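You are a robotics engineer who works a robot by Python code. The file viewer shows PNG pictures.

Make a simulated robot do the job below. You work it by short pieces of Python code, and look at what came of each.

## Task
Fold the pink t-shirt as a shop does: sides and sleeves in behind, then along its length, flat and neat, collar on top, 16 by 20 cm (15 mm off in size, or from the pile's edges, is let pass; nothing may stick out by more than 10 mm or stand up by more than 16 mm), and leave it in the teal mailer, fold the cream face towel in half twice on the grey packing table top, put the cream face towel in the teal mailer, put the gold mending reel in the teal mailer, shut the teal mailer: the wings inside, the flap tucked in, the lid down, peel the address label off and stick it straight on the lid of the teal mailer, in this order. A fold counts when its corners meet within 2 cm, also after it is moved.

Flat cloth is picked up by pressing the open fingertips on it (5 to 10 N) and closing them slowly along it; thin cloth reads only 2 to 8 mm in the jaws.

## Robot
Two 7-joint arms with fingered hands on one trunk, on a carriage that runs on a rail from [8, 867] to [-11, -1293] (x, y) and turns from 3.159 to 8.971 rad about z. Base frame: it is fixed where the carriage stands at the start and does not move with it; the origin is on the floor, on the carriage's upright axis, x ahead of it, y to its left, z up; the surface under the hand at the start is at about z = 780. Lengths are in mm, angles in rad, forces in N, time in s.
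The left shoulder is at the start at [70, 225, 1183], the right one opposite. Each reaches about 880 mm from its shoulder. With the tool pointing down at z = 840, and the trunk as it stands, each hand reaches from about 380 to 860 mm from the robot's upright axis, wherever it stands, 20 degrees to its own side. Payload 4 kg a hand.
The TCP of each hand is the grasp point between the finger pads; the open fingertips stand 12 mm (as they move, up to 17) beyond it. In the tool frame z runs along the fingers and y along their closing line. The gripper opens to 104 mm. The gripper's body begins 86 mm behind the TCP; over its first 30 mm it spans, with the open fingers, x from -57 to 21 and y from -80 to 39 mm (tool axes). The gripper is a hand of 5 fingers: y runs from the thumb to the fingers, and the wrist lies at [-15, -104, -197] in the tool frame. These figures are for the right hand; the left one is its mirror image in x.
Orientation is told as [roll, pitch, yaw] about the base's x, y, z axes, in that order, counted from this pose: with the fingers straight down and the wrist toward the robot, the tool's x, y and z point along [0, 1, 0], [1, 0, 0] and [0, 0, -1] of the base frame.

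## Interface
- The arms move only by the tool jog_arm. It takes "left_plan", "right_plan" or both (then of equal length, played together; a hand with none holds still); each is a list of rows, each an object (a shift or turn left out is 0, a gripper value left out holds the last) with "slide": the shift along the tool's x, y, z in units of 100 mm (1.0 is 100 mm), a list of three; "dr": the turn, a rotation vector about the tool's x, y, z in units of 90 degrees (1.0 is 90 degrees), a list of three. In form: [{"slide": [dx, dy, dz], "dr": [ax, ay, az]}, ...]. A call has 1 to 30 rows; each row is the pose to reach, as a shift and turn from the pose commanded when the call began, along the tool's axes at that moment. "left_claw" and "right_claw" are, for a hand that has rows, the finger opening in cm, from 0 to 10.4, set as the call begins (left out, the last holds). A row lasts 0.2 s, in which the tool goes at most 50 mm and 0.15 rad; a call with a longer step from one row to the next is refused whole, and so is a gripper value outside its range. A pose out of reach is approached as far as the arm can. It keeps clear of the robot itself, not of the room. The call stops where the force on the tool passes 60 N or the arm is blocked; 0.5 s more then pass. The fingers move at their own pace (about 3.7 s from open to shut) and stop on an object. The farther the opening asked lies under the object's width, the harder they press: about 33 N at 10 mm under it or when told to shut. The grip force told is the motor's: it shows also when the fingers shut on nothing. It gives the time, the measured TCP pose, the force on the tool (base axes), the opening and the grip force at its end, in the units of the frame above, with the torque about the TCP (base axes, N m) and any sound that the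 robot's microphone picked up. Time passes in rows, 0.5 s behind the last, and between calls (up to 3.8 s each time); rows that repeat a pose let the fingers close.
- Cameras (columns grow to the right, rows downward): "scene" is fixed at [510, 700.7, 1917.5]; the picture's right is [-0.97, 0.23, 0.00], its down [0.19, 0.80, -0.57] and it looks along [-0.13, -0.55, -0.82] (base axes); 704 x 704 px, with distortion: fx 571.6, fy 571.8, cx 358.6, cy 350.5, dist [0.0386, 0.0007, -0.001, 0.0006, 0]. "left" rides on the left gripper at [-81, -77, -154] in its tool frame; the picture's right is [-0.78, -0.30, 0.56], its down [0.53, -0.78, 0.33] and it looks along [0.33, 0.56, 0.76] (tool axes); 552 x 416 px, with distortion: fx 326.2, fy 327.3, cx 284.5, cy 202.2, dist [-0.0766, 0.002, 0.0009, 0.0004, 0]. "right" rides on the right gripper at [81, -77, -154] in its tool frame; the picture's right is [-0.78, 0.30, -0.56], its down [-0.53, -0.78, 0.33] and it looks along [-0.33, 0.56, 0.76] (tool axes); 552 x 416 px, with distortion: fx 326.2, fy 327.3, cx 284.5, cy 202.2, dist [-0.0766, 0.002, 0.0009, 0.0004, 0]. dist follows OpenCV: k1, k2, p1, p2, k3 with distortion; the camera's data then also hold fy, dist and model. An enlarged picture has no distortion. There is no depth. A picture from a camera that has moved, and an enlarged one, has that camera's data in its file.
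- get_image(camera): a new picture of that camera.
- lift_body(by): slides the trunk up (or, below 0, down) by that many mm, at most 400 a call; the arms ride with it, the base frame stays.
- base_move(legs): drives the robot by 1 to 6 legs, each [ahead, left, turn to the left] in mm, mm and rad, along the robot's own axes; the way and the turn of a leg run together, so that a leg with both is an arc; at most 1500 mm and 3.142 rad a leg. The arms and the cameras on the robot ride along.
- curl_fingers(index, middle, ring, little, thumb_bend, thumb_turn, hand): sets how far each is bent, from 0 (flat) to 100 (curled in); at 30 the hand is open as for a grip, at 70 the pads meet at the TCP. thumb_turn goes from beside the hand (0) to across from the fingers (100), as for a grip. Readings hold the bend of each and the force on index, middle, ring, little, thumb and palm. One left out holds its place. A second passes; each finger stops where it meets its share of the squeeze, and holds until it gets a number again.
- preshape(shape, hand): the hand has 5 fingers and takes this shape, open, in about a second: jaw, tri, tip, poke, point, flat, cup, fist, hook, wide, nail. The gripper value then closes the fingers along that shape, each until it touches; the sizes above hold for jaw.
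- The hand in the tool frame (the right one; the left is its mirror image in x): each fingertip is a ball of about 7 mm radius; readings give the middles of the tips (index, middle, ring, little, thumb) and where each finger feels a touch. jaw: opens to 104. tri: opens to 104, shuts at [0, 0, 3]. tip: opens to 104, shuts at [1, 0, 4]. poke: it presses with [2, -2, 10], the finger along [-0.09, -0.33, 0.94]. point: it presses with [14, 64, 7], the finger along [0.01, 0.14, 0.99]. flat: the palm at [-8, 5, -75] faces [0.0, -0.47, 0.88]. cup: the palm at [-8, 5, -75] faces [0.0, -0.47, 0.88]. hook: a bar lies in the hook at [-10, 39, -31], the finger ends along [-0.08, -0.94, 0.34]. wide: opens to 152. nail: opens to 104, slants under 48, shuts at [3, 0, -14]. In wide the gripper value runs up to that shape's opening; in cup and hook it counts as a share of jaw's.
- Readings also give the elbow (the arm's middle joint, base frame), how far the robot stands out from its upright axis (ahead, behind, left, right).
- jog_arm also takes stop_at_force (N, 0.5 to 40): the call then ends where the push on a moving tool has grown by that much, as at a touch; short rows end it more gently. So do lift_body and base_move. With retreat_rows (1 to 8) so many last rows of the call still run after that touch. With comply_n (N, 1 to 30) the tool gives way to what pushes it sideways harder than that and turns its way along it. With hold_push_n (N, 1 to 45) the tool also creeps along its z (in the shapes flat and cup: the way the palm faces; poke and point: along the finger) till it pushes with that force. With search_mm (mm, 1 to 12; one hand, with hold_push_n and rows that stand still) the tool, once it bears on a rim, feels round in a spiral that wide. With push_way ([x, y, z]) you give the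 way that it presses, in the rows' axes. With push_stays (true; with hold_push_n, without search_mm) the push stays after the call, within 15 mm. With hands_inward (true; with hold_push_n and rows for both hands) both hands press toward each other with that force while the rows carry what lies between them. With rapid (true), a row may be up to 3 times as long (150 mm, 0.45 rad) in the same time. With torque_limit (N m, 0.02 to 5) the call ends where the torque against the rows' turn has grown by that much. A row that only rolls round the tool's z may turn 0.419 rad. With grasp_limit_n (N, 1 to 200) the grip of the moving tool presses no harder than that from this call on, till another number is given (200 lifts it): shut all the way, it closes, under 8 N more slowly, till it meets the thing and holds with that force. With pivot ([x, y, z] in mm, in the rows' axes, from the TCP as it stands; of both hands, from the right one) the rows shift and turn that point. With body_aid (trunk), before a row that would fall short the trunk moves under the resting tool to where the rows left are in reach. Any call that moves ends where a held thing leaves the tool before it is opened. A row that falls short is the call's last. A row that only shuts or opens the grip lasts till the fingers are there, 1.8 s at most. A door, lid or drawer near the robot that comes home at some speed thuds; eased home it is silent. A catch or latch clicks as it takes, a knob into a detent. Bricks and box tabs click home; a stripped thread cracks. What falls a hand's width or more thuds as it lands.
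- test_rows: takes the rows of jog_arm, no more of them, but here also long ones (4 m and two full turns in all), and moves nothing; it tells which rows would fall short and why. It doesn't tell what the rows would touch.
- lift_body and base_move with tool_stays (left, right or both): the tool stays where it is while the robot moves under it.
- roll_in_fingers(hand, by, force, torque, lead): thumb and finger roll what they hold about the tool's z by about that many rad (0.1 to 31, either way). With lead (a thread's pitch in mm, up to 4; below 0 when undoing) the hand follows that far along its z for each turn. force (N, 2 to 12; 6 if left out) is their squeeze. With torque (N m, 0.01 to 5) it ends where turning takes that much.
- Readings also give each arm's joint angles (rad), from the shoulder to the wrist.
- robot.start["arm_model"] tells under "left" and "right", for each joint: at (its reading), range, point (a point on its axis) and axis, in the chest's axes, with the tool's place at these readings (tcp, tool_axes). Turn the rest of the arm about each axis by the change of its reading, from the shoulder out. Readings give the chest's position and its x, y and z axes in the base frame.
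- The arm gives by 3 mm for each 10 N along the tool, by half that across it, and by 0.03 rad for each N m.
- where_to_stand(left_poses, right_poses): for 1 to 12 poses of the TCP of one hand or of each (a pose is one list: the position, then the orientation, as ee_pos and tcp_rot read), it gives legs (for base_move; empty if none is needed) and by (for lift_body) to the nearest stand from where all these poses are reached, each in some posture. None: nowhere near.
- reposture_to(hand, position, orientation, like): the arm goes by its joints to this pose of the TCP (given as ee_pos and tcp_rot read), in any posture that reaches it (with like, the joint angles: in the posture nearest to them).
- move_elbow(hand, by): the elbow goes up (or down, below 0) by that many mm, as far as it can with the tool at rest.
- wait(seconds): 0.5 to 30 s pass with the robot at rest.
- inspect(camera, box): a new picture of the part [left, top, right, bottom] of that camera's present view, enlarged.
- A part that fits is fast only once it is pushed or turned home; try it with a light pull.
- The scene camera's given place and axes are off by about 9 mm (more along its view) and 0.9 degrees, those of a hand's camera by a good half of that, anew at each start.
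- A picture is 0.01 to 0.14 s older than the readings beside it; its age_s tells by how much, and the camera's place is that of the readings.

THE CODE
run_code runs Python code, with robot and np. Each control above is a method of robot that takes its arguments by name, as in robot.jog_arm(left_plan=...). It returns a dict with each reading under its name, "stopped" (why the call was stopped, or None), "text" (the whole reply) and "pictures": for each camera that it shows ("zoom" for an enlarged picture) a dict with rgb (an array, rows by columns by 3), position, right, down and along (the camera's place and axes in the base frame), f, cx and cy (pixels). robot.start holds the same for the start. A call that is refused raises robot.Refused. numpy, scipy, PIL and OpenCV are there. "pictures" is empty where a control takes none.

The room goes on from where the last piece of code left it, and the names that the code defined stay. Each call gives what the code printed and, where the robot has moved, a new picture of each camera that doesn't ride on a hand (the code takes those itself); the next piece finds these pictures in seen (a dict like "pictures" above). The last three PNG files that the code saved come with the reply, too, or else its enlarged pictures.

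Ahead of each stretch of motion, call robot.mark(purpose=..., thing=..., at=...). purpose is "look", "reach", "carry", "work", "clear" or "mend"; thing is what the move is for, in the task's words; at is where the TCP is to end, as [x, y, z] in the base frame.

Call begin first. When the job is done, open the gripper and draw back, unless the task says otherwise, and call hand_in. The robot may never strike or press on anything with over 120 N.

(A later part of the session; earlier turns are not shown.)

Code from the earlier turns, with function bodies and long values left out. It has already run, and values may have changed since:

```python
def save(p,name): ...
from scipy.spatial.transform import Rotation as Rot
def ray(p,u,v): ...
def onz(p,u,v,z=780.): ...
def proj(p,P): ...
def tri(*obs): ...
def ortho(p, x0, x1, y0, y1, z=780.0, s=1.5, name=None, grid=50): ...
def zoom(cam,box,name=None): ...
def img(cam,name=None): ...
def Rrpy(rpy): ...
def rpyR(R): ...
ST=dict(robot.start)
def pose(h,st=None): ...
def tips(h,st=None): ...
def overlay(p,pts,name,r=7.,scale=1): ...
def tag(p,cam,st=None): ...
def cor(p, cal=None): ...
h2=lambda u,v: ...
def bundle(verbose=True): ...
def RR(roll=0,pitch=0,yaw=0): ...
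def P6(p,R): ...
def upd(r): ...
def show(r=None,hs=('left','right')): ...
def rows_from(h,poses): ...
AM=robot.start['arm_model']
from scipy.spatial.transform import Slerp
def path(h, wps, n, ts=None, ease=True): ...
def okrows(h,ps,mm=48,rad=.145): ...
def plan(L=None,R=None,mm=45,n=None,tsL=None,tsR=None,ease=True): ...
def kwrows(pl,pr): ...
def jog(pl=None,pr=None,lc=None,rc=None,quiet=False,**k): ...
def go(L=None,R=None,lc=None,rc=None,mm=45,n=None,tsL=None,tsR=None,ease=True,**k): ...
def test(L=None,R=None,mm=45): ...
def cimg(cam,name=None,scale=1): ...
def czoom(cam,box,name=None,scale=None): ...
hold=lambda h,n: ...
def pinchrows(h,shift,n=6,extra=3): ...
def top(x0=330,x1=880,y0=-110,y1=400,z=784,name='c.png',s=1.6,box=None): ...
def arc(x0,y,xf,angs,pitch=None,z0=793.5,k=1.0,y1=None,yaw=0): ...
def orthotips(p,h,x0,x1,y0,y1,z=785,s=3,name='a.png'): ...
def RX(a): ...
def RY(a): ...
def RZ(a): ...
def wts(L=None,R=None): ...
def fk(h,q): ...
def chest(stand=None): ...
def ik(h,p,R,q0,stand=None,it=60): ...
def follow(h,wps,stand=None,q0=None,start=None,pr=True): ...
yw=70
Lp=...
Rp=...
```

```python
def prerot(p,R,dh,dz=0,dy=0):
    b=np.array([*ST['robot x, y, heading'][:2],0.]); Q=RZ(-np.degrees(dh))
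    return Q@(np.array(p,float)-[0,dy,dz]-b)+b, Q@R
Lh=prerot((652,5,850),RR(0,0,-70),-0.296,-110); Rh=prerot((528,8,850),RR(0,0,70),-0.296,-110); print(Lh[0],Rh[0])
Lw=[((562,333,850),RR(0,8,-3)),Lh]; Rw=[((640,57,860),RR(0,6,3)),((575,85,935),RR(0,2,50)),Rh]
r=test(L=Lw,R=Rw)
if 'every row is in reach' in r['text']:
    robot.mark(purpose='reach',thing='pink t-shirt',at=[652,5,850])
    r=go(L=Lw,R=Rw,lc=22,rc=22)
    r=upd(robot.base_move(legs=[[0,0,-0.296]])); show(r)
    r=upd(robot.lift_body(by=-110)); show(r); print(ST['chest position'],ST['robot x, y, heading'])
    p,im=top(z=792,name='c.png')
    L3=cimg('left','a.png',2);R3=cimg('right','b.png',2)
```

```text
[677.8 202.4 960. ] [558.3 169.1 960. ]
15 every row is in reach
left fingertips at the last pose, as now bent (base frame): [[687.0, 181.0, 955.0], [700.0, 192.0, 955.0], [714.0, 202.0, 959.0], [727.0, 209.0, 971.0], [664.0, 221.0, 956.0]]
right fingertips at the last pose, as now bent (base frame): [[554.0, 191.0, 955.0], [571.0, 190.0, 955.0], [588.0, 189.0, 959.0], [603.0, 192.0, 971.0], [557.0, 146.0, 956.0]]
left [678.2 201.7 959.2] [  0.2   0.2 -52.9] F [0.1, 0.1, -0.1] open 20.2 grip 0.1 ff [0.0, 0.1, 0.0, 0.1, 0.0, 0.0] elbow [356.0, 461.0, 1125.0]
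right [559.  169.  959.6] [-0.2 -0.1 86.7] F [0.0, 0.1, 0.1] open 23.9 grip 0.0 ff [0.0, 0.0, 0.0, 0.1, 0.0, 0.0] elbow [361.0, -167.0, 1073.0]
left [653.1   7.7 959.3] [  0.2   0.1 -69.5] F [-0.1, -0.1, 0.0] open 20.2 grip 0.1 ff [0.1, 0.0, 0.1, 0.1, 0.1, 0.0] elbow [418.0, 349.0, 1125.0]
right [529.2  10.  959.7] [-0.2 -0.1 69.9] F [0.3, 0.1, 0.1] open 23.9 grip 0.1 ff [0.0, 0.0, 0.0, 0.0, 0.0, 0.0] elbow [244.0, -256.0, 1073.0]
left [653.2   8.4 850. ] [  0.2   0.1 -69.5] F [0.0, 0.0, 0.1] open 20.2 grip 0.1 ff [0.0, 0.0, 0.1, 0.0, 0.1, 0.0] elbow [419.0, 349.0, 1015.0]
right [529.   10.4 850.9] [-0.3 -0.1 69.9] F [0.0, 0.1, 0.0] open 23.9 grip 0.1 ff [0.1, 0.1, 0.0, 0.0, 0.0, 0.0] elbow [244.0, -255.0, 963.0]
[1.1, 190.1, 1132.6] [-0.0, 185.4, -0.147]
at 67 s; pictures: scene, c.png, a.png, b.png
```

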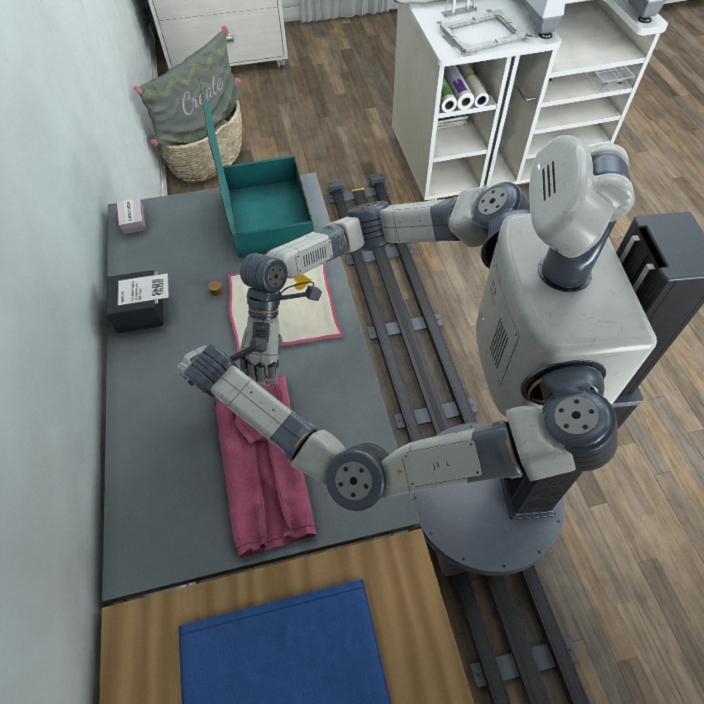

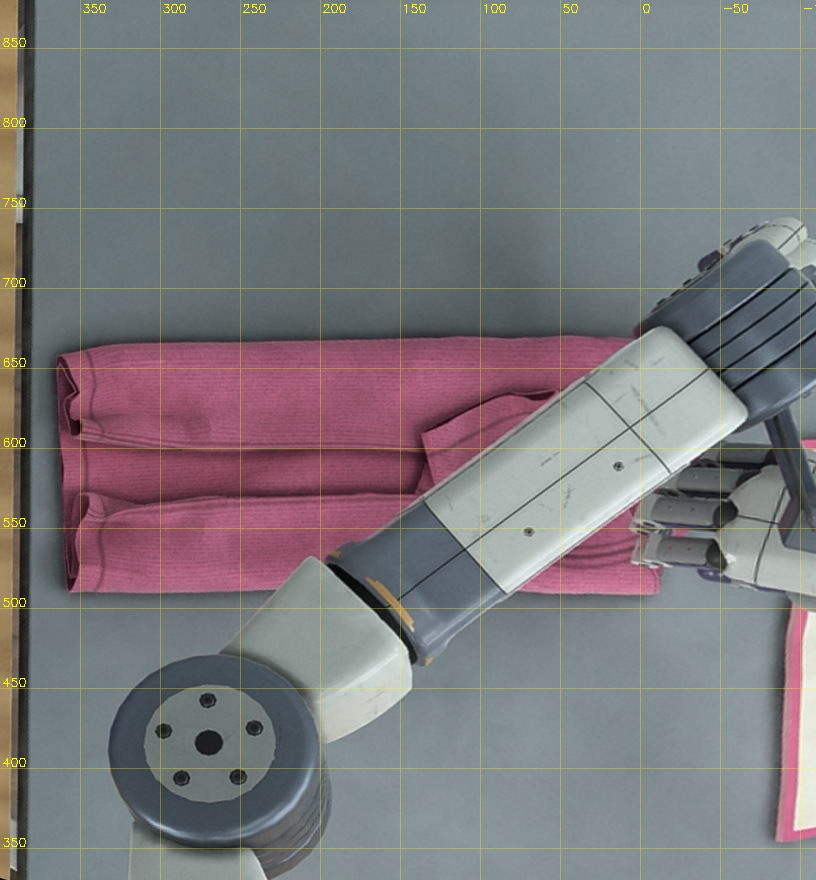

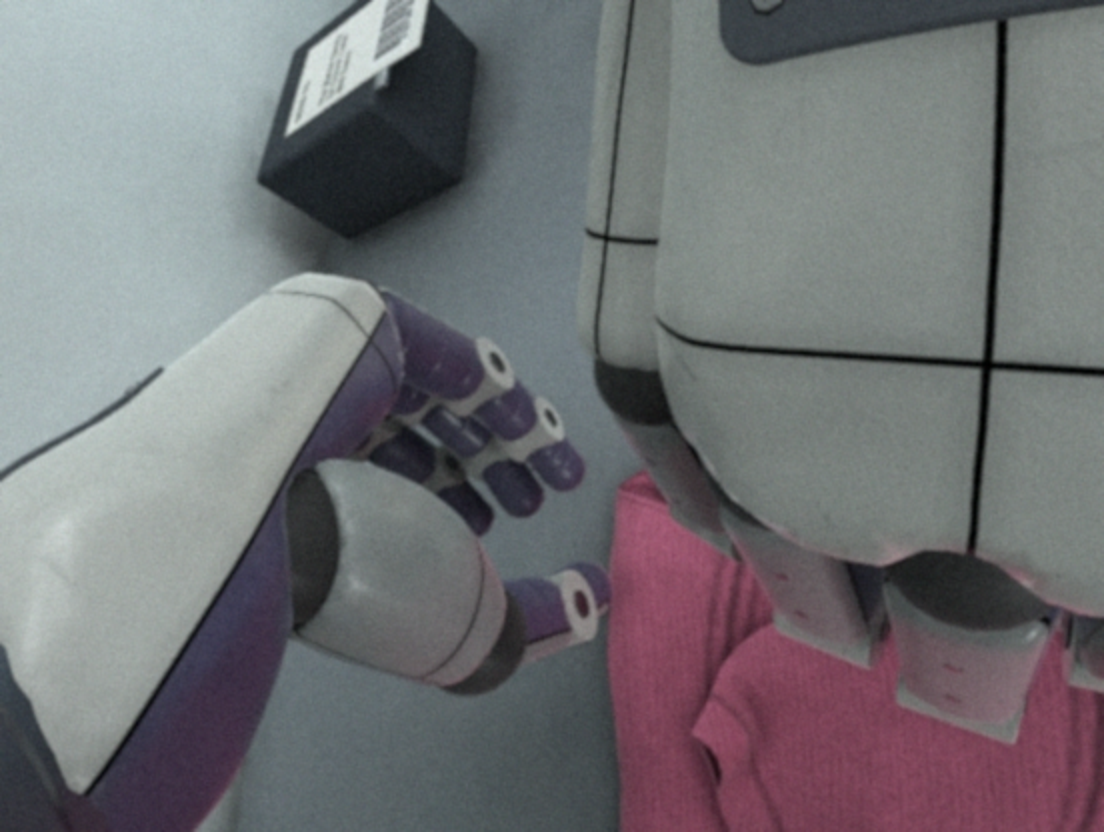

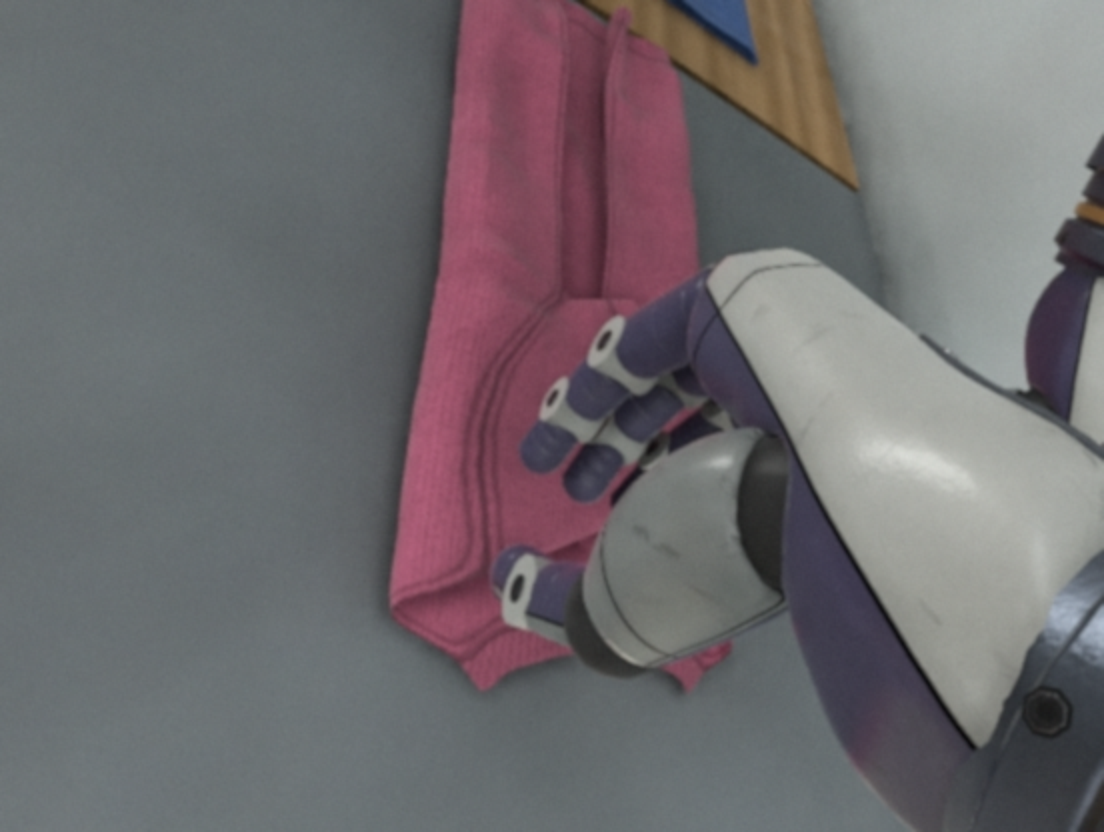

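```python
orthotips(L3,['left'],560,720,-70,110,z=790,name='a.png',s=4); orthotips(R3,['right'],470,690,-70,110,z=790,name='b.png',s=4)
Zh=czoom('scene',[225,495,325,570],'c.png')
Rh_=czoom('right',[220,0,360,70])
```

```text
at 67 s; pictures: a.png, b.png, c.png
```

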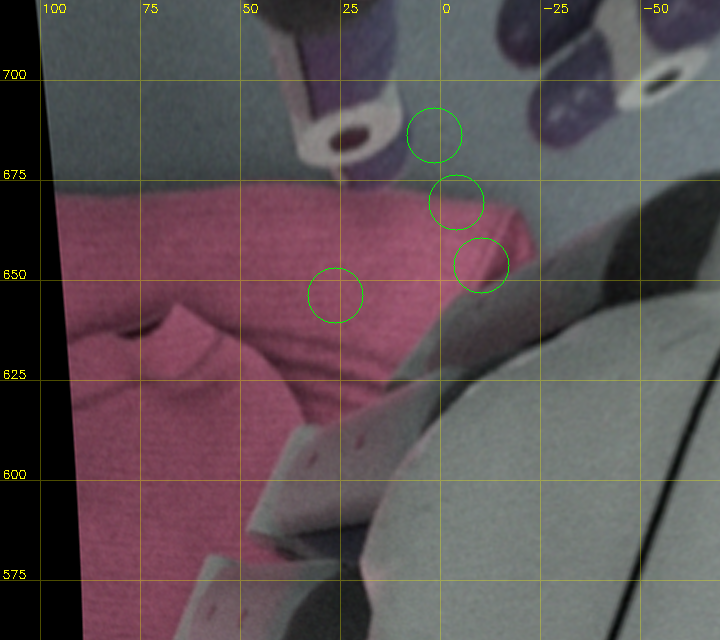

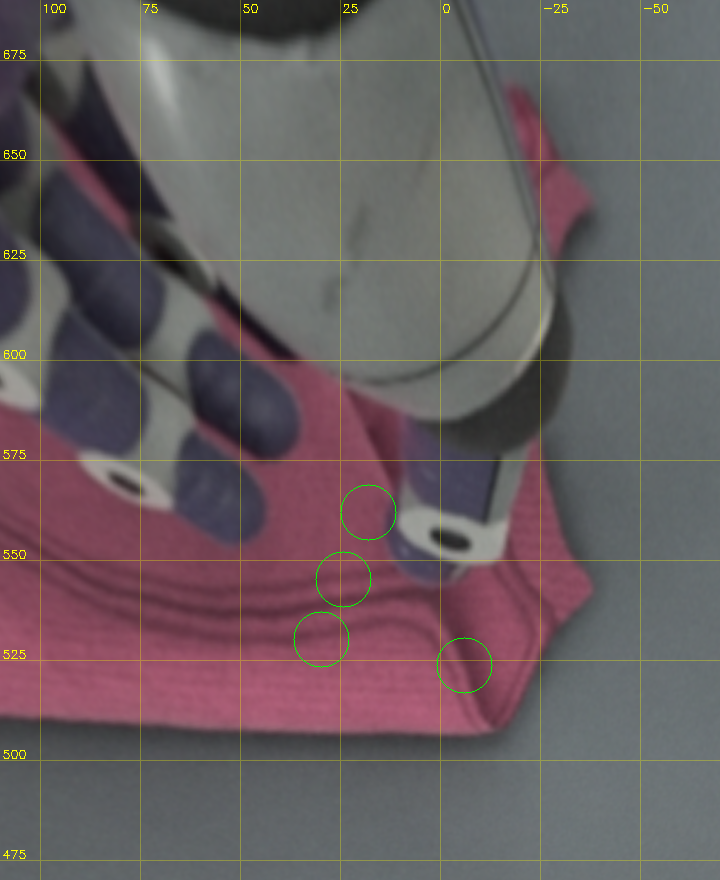

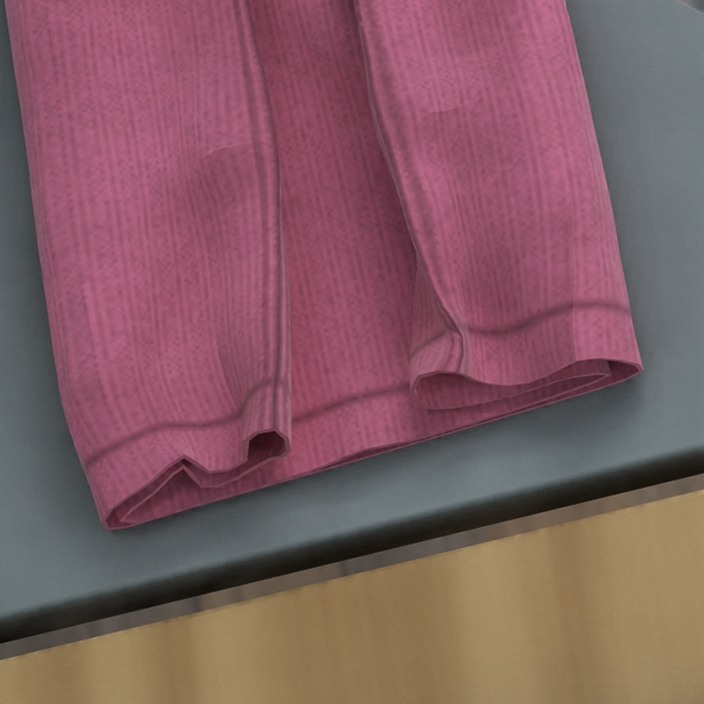

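```python
robot.mark(purpose='reach',thing='pink t-shirt',at=[649,5,796])
r=go(L=[((649,5,802),RR(0,0,-70))],R=[((528,9,802),RR(0,0,70))],mm=20,quiet=True)
r=jog(hold('left',5),hold('right',5),hold_push_n=7)
robot.mark(purpose='work',thing='pink t-shirt',at=[649,5,796])
r=jog(hold('left',6),hold('right',6),lc=0,rc=0,hold_push_n=7)
L3=cimg('left','a.png',2);R3=cimg('right','b.png',2)
p,im=top(z=792,name='c.png')
```

```text
left [648.8   4.4 795.1] [  0.3  -0.1 -70. ] F [0.6, 0.1, 5.5] open 21.9 grip 0.0 ff [0.0, 0.1, 0.0, 0.0, 0.0, 0.0] elbow [407.0, 340.0, 991.0]
right [528.1  10.3 794. ] [-0.2 -0.2 69.9] F [1.3, 1.3, 6.0] open 21.4 grip 1.6 ff [0.0, 0.0, 0.0, 0.0, 0.0, 0.0] elbow [230.0, -250.0, 942.0]
STOPPED: stopped in row 1 (right hand): the held thing left the tool; the commanded pose is now the measured one
left [648.4   2.9 796.4] [  0.2   0.1 -70. ] F [-0.5, 0.5, 2.8] open 0.0 grip 32.6 ff [0.0, 0.1, 0.0, 0.0, 0.1, 0.0] elbow [407.1, 339.0, 992.0]
right [528.3   9.3 794.4] [-0.2  0.  69.9] F [-1.3, -1.4, 9.1] open 0.0 grip 0.0 ff [0.0, 0.1, 0.1, 0.0, 0.1, 0.0] elbow [231.0, -249.0, 942.0]
at 73 s; pictures: scene, a.png, b.png, c.png
```

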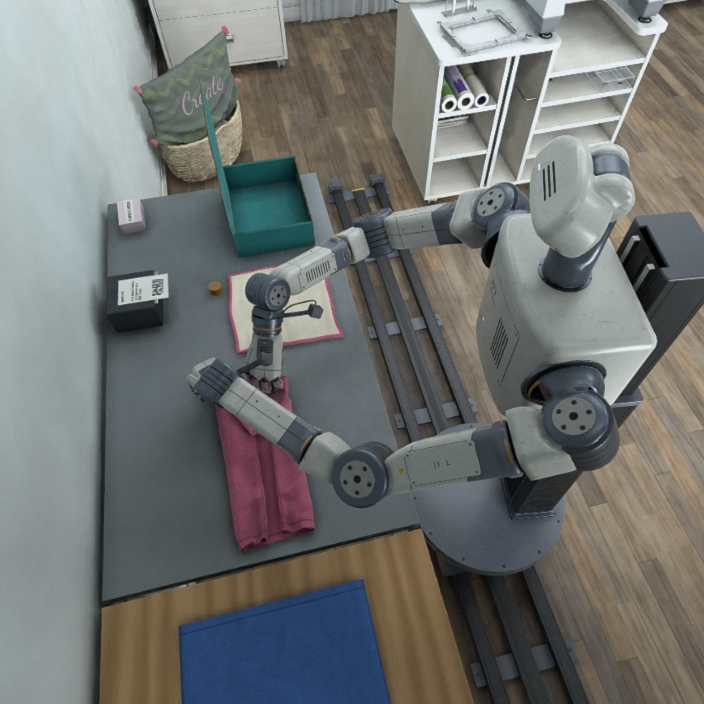

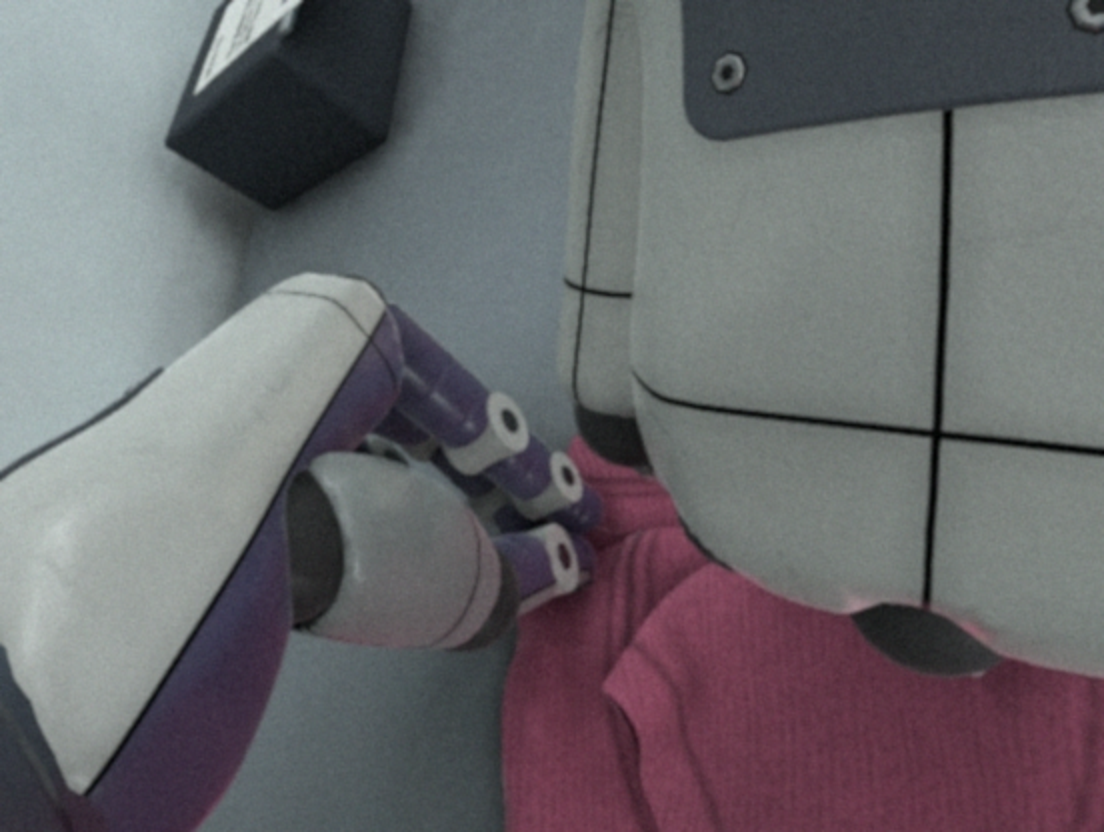

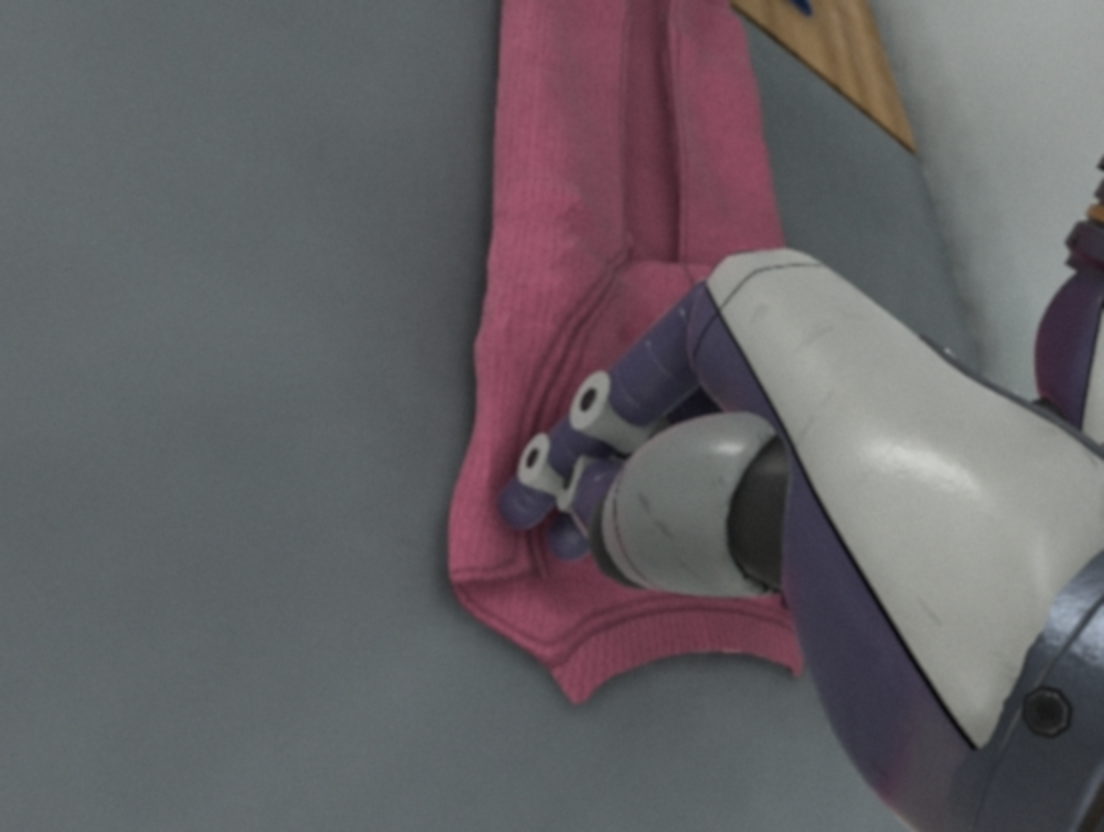

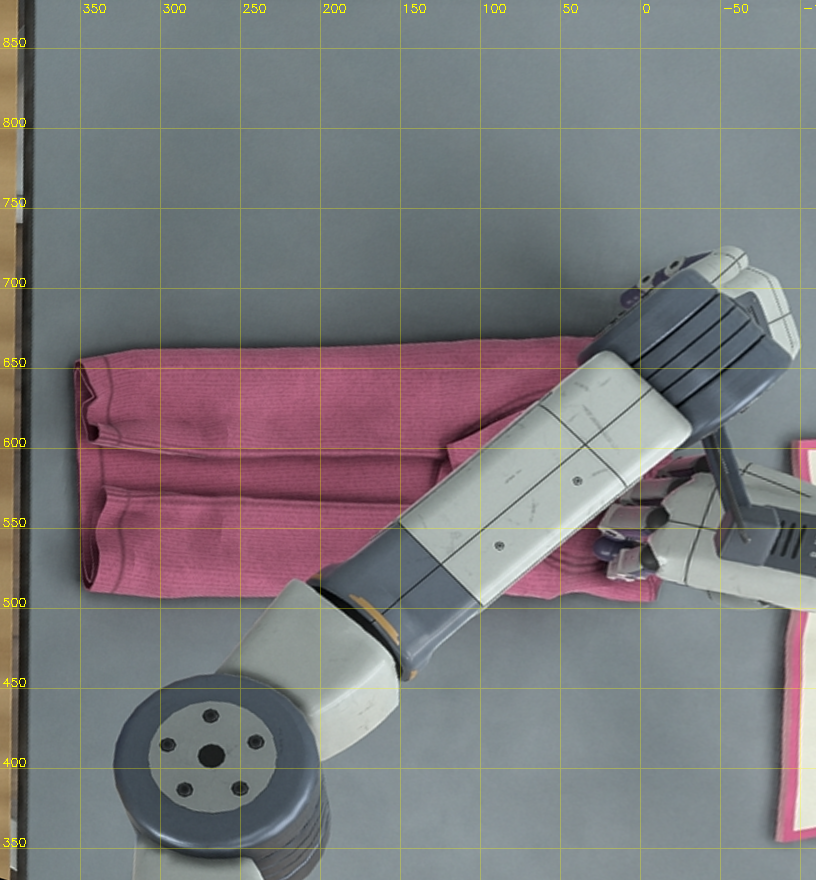

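```python
print(r['text'])
L3=czoom('left',[230,190,380,340],'a.png');R3=czoom('right',[200,180,350,330],'b.png')
```

```text
time_s: 71.8
left_ee_pos: [648.4, 2.9, 796.4]
left_tcp_rot: [0.004, 0.002, -1.222]
left_force: [-0.5, 0.5, 2.8]
left_torque: [0.03, 0.0, 0.0]
left_opening: 0.0
left_gripper_force: 32.6
left_shape: jaw
left_bend: [69.0, 71.0, 72.0, 72.0, 70.0, 100.0]
left_finger forces: [0.0, 0.1, 0.0, 0.0, 0.1, 0.0]
left_fingertips: [[-6.5, 3.1, 3.7], [7.3, 3.0, 4.5], [27.7, -0.2, 0.8], [43.3, 1.7, -11.9], [0.8, -8.8, 3.6]]
left_joint angles: [1.117, -0.005, -1.059, 0.848, 1.147, -1.014, -0.426]
left_elbow: [407.1, 339.0, 992.0]
right_ee_pos: [528.3, 9.3, 794.4]
right_tcp_rot: [-0.003, 0.0, 1.22]
right_force: [-1.3, -1.4, 9.1]
right_torque: [0.01, -0.01, 0.01]
right_opening: 0.0
right_gripper_force: 0.0
right_shape: jaw
right_bend: [71.0, 71.0, 71.0, 72.0, 73.0, 100.0]
right_finger forces: [0.0, 0.1, 0.1, 0.0, 0.1, 0.0]
right_fingertips: [[6.7, 4.6, 3.3], [-13.1, 2.3, 4.5], [-27.7, 0.8, 1.0], [-42.8, 1.9, -12.2], [-2.5, 16.8, -6.0]]
right_joint angles: [0.813, 0.59, -0.866, 1.585, 1.349, -1.246, -0.684]
right_elbow: [231.0, -249.0, 942.0]
left joints allow a turn about the tool's z of: [0.349, -1.396]
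right joints allow a turn about the tool's z of: [2.094, -1.571]
trunk travel left (down, up): [-628.0, 312.0]
robot x, y, heading: [-0.0, 185.4, -0.147]
stands out: [730.0, 250.0, 910.0, 1700.0]
chest position: [0.4, 190.1, 1132.6]
chest axes: [[0.9895, -0.1445, 0.0013], [0.1445, 0.9895, 0.0001], [-0.0013, 0.0001, 1.0]]
stopped in row 1 (right hand): the held thing left the tool; the commanded pose is now the measured one
at 73 s; pictures: a.png, b.png
```

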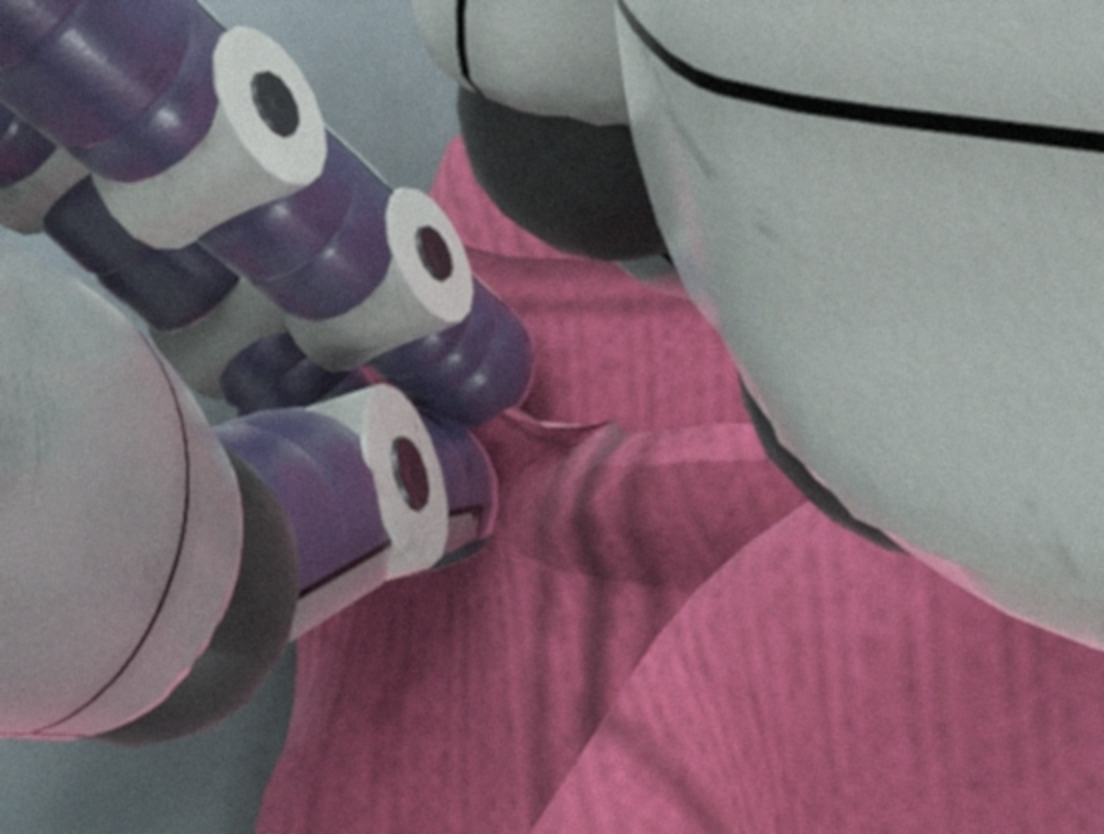

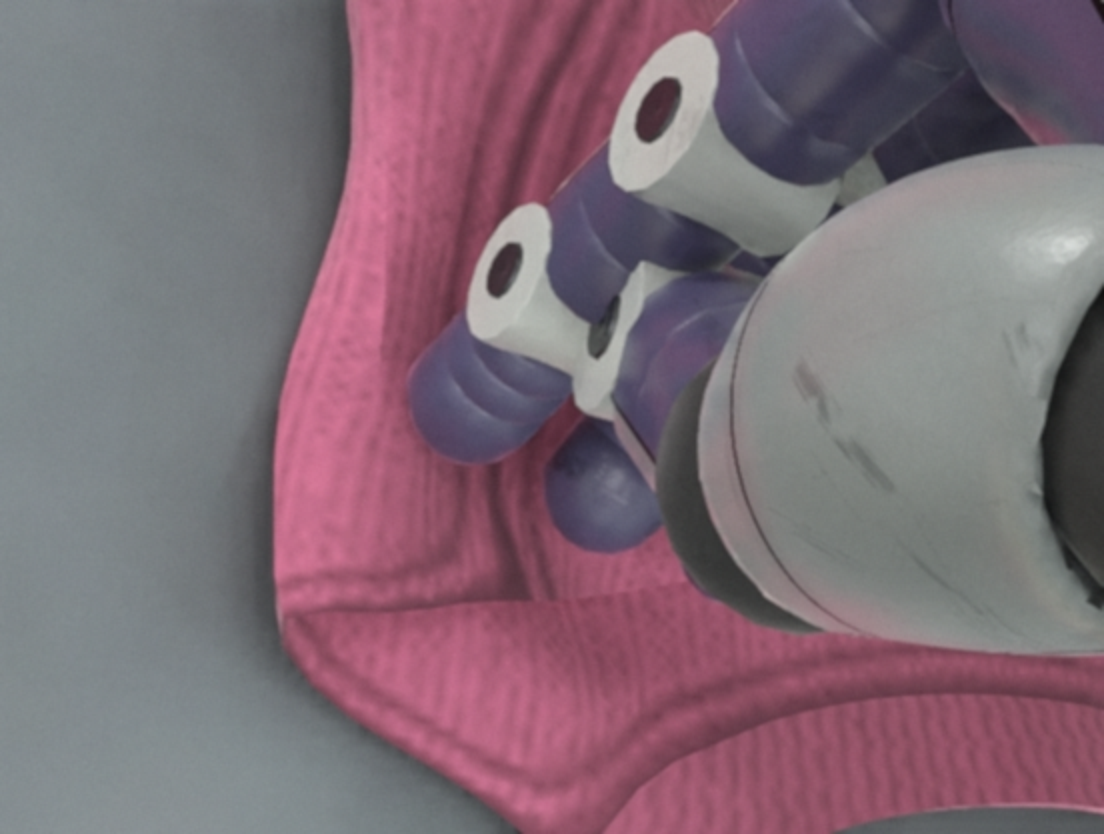

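```python
robot.mark(purpose='mend',thing='pink t-shirt',at=[526,2,815])
r=go(R=[((528,8,808),RR(0,0,70)),((526,2,816),RR(0,0,70))],n=5,rc=28)
R3=cimg('right','a.png',2); orthotips(R3,['right'],470,690,-70,110,z=790,name='b.png',s=4); print(ST['right_fingertips'])
```

```text
right [525.7   1.9 812.1] [ 0.   0.1 69.9] F [-0.1, 0.1, -0.2] open 26.3 grip 0.0 ff [0.0, 0.1, 0.0, 0.0, 0.0, 0.0] elbow [230.0, -256.0, 949.0]
[[6.2, 21.8, 4.4], [-11.6, 20.8, 4.3], [-26.6, 22.8, 0.6], [-43.3, 24.0, -12.2], [-0.2, -22.2, 3.0]]
at 74 s; pictures: scene, a.png, b.png
```

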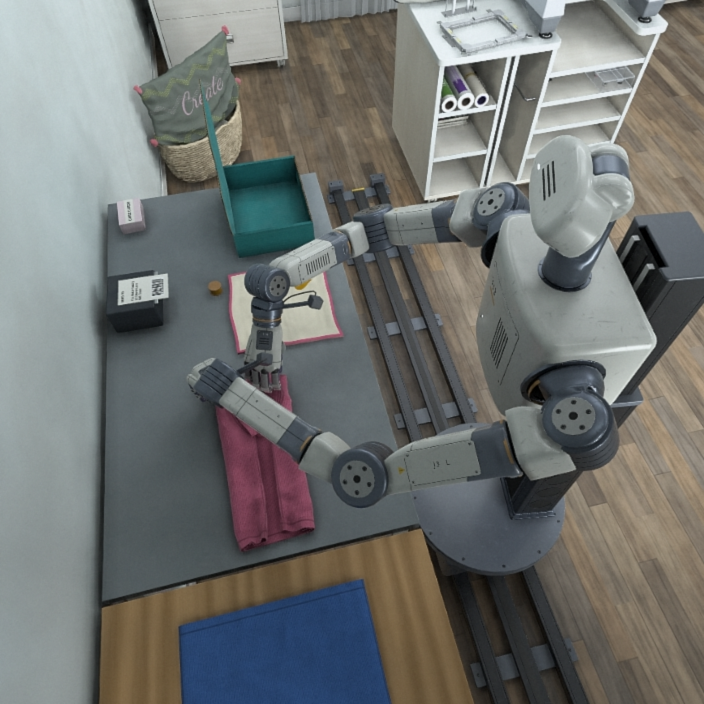

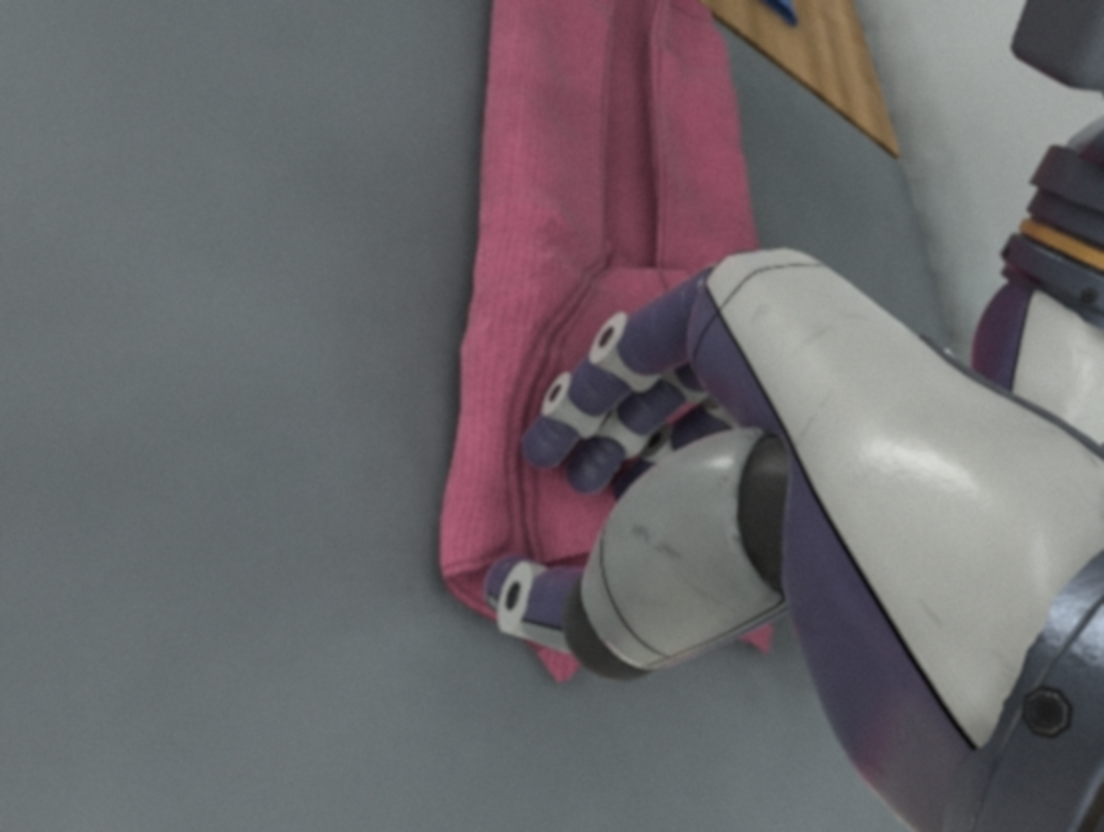

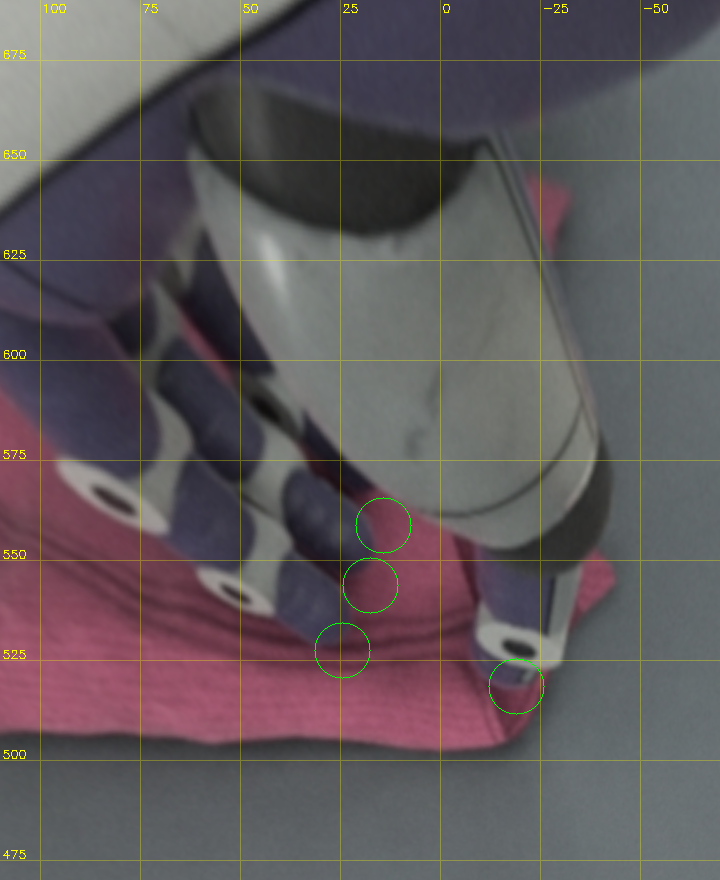

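```python
robot.mark(purpose='mend',thing='pink t-shirt',at=[526,4,795])
r=go(R=[((526,4,798),RR(0,0,70))],mm=20,quiet=True)
r=jog(None,hold('right',4),hold_push_n=6)
r=jog(None,hold('right',7),rc=0,hold_push_n=6,grasp_limit_n=14); print(ST['right_fingertips'])
R3=czoom('right',[200,180,350,330],'b.png')
```

```text
right [526.4   4.7 795. ] [-0.2 -0.2 69.9] F [-0.1, -0.3, 5.6] open 25.9 grip 0.1 ff [0.1, 0.1, 0.1, 0.1, 0.1, 0.0] elbow [227.0, -253.0, 942.0]
right [526.6   5.3 795.5] [ 0.  -0.5 70. ] F [0.9, 0.5, 5.8] open 0.0 grip 13.7 ff [0.0, 0.1, 0.0, 0.0, 0.0, 0.0] elbow [228.0, -252.0, 942.0]
[[4.8, 6.3, 5.4], [-11.4, 4.8, 5.1], [-28.1, 0.3, -0.1], [-42.6, 1.8, -12.5], [-2.0, -7.3, 4.5]]
at 79 s; pictures: scene, b.png
```

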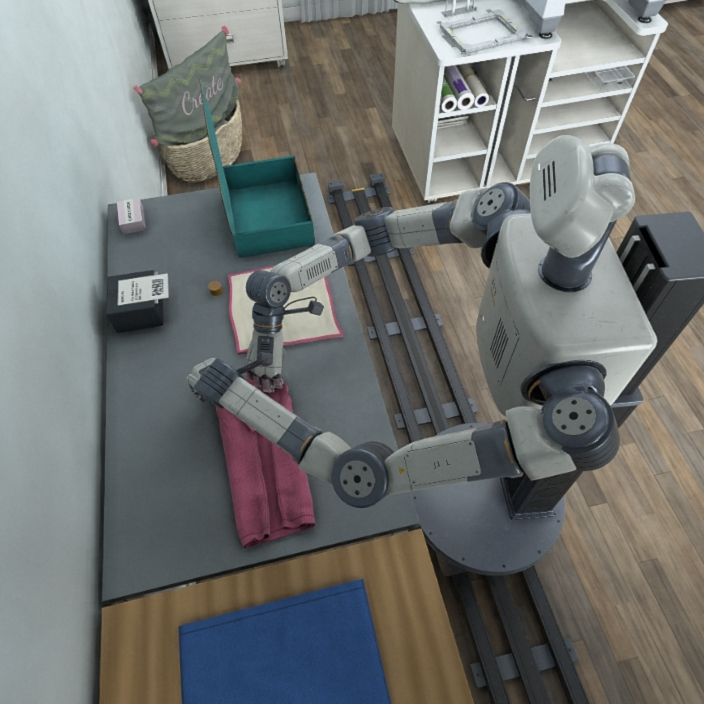

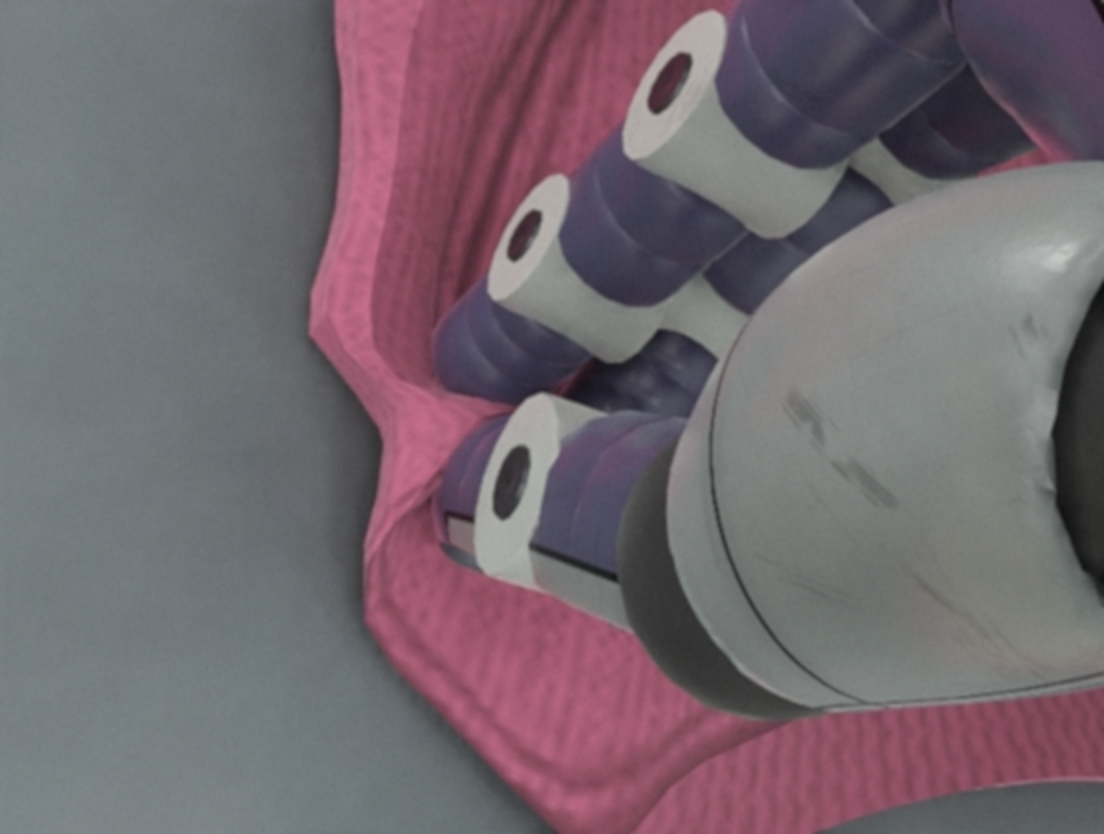

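```python
robot.mark(purpose='work',thing='pink t-shirt',at=[526,22,845])
r=go(L=[((649,8,820),RR(0,0,-70)),((650,22,845),RR(0,0,-70))],R=[((526,9,820),RR(0,0,70)),((525,22,845),RR(0,0,70))],n=6)
L3=cimg('left','a.png',2);R3=cimg('right','b.png',2)
z=czoom('scene',[180,340,330,560],'c.png')
```

```text
left [650.8  22.2 843.6] [  0.2   0.1 -70. ] F [-0.4, 0.0, 0.0] open 0.0 grip 32.4 ff [0.0, 0.0, 0.0, 0.1, 0.1, 0.1] elbow [417.0, 363.0, 1005.0]
right [524.9  21.1 841.8] [ 0.1  0.4 70.1] F [0.3, 0.1, 0.0] open 0.0 grip 14.1 ff [0.0, 0.0, 0.0, 0.1, 0.1, 0.0] elbow [244.0, -250.0, 957.0]
at 81 s; pictures: scene, a.png, b.png, c.png
```

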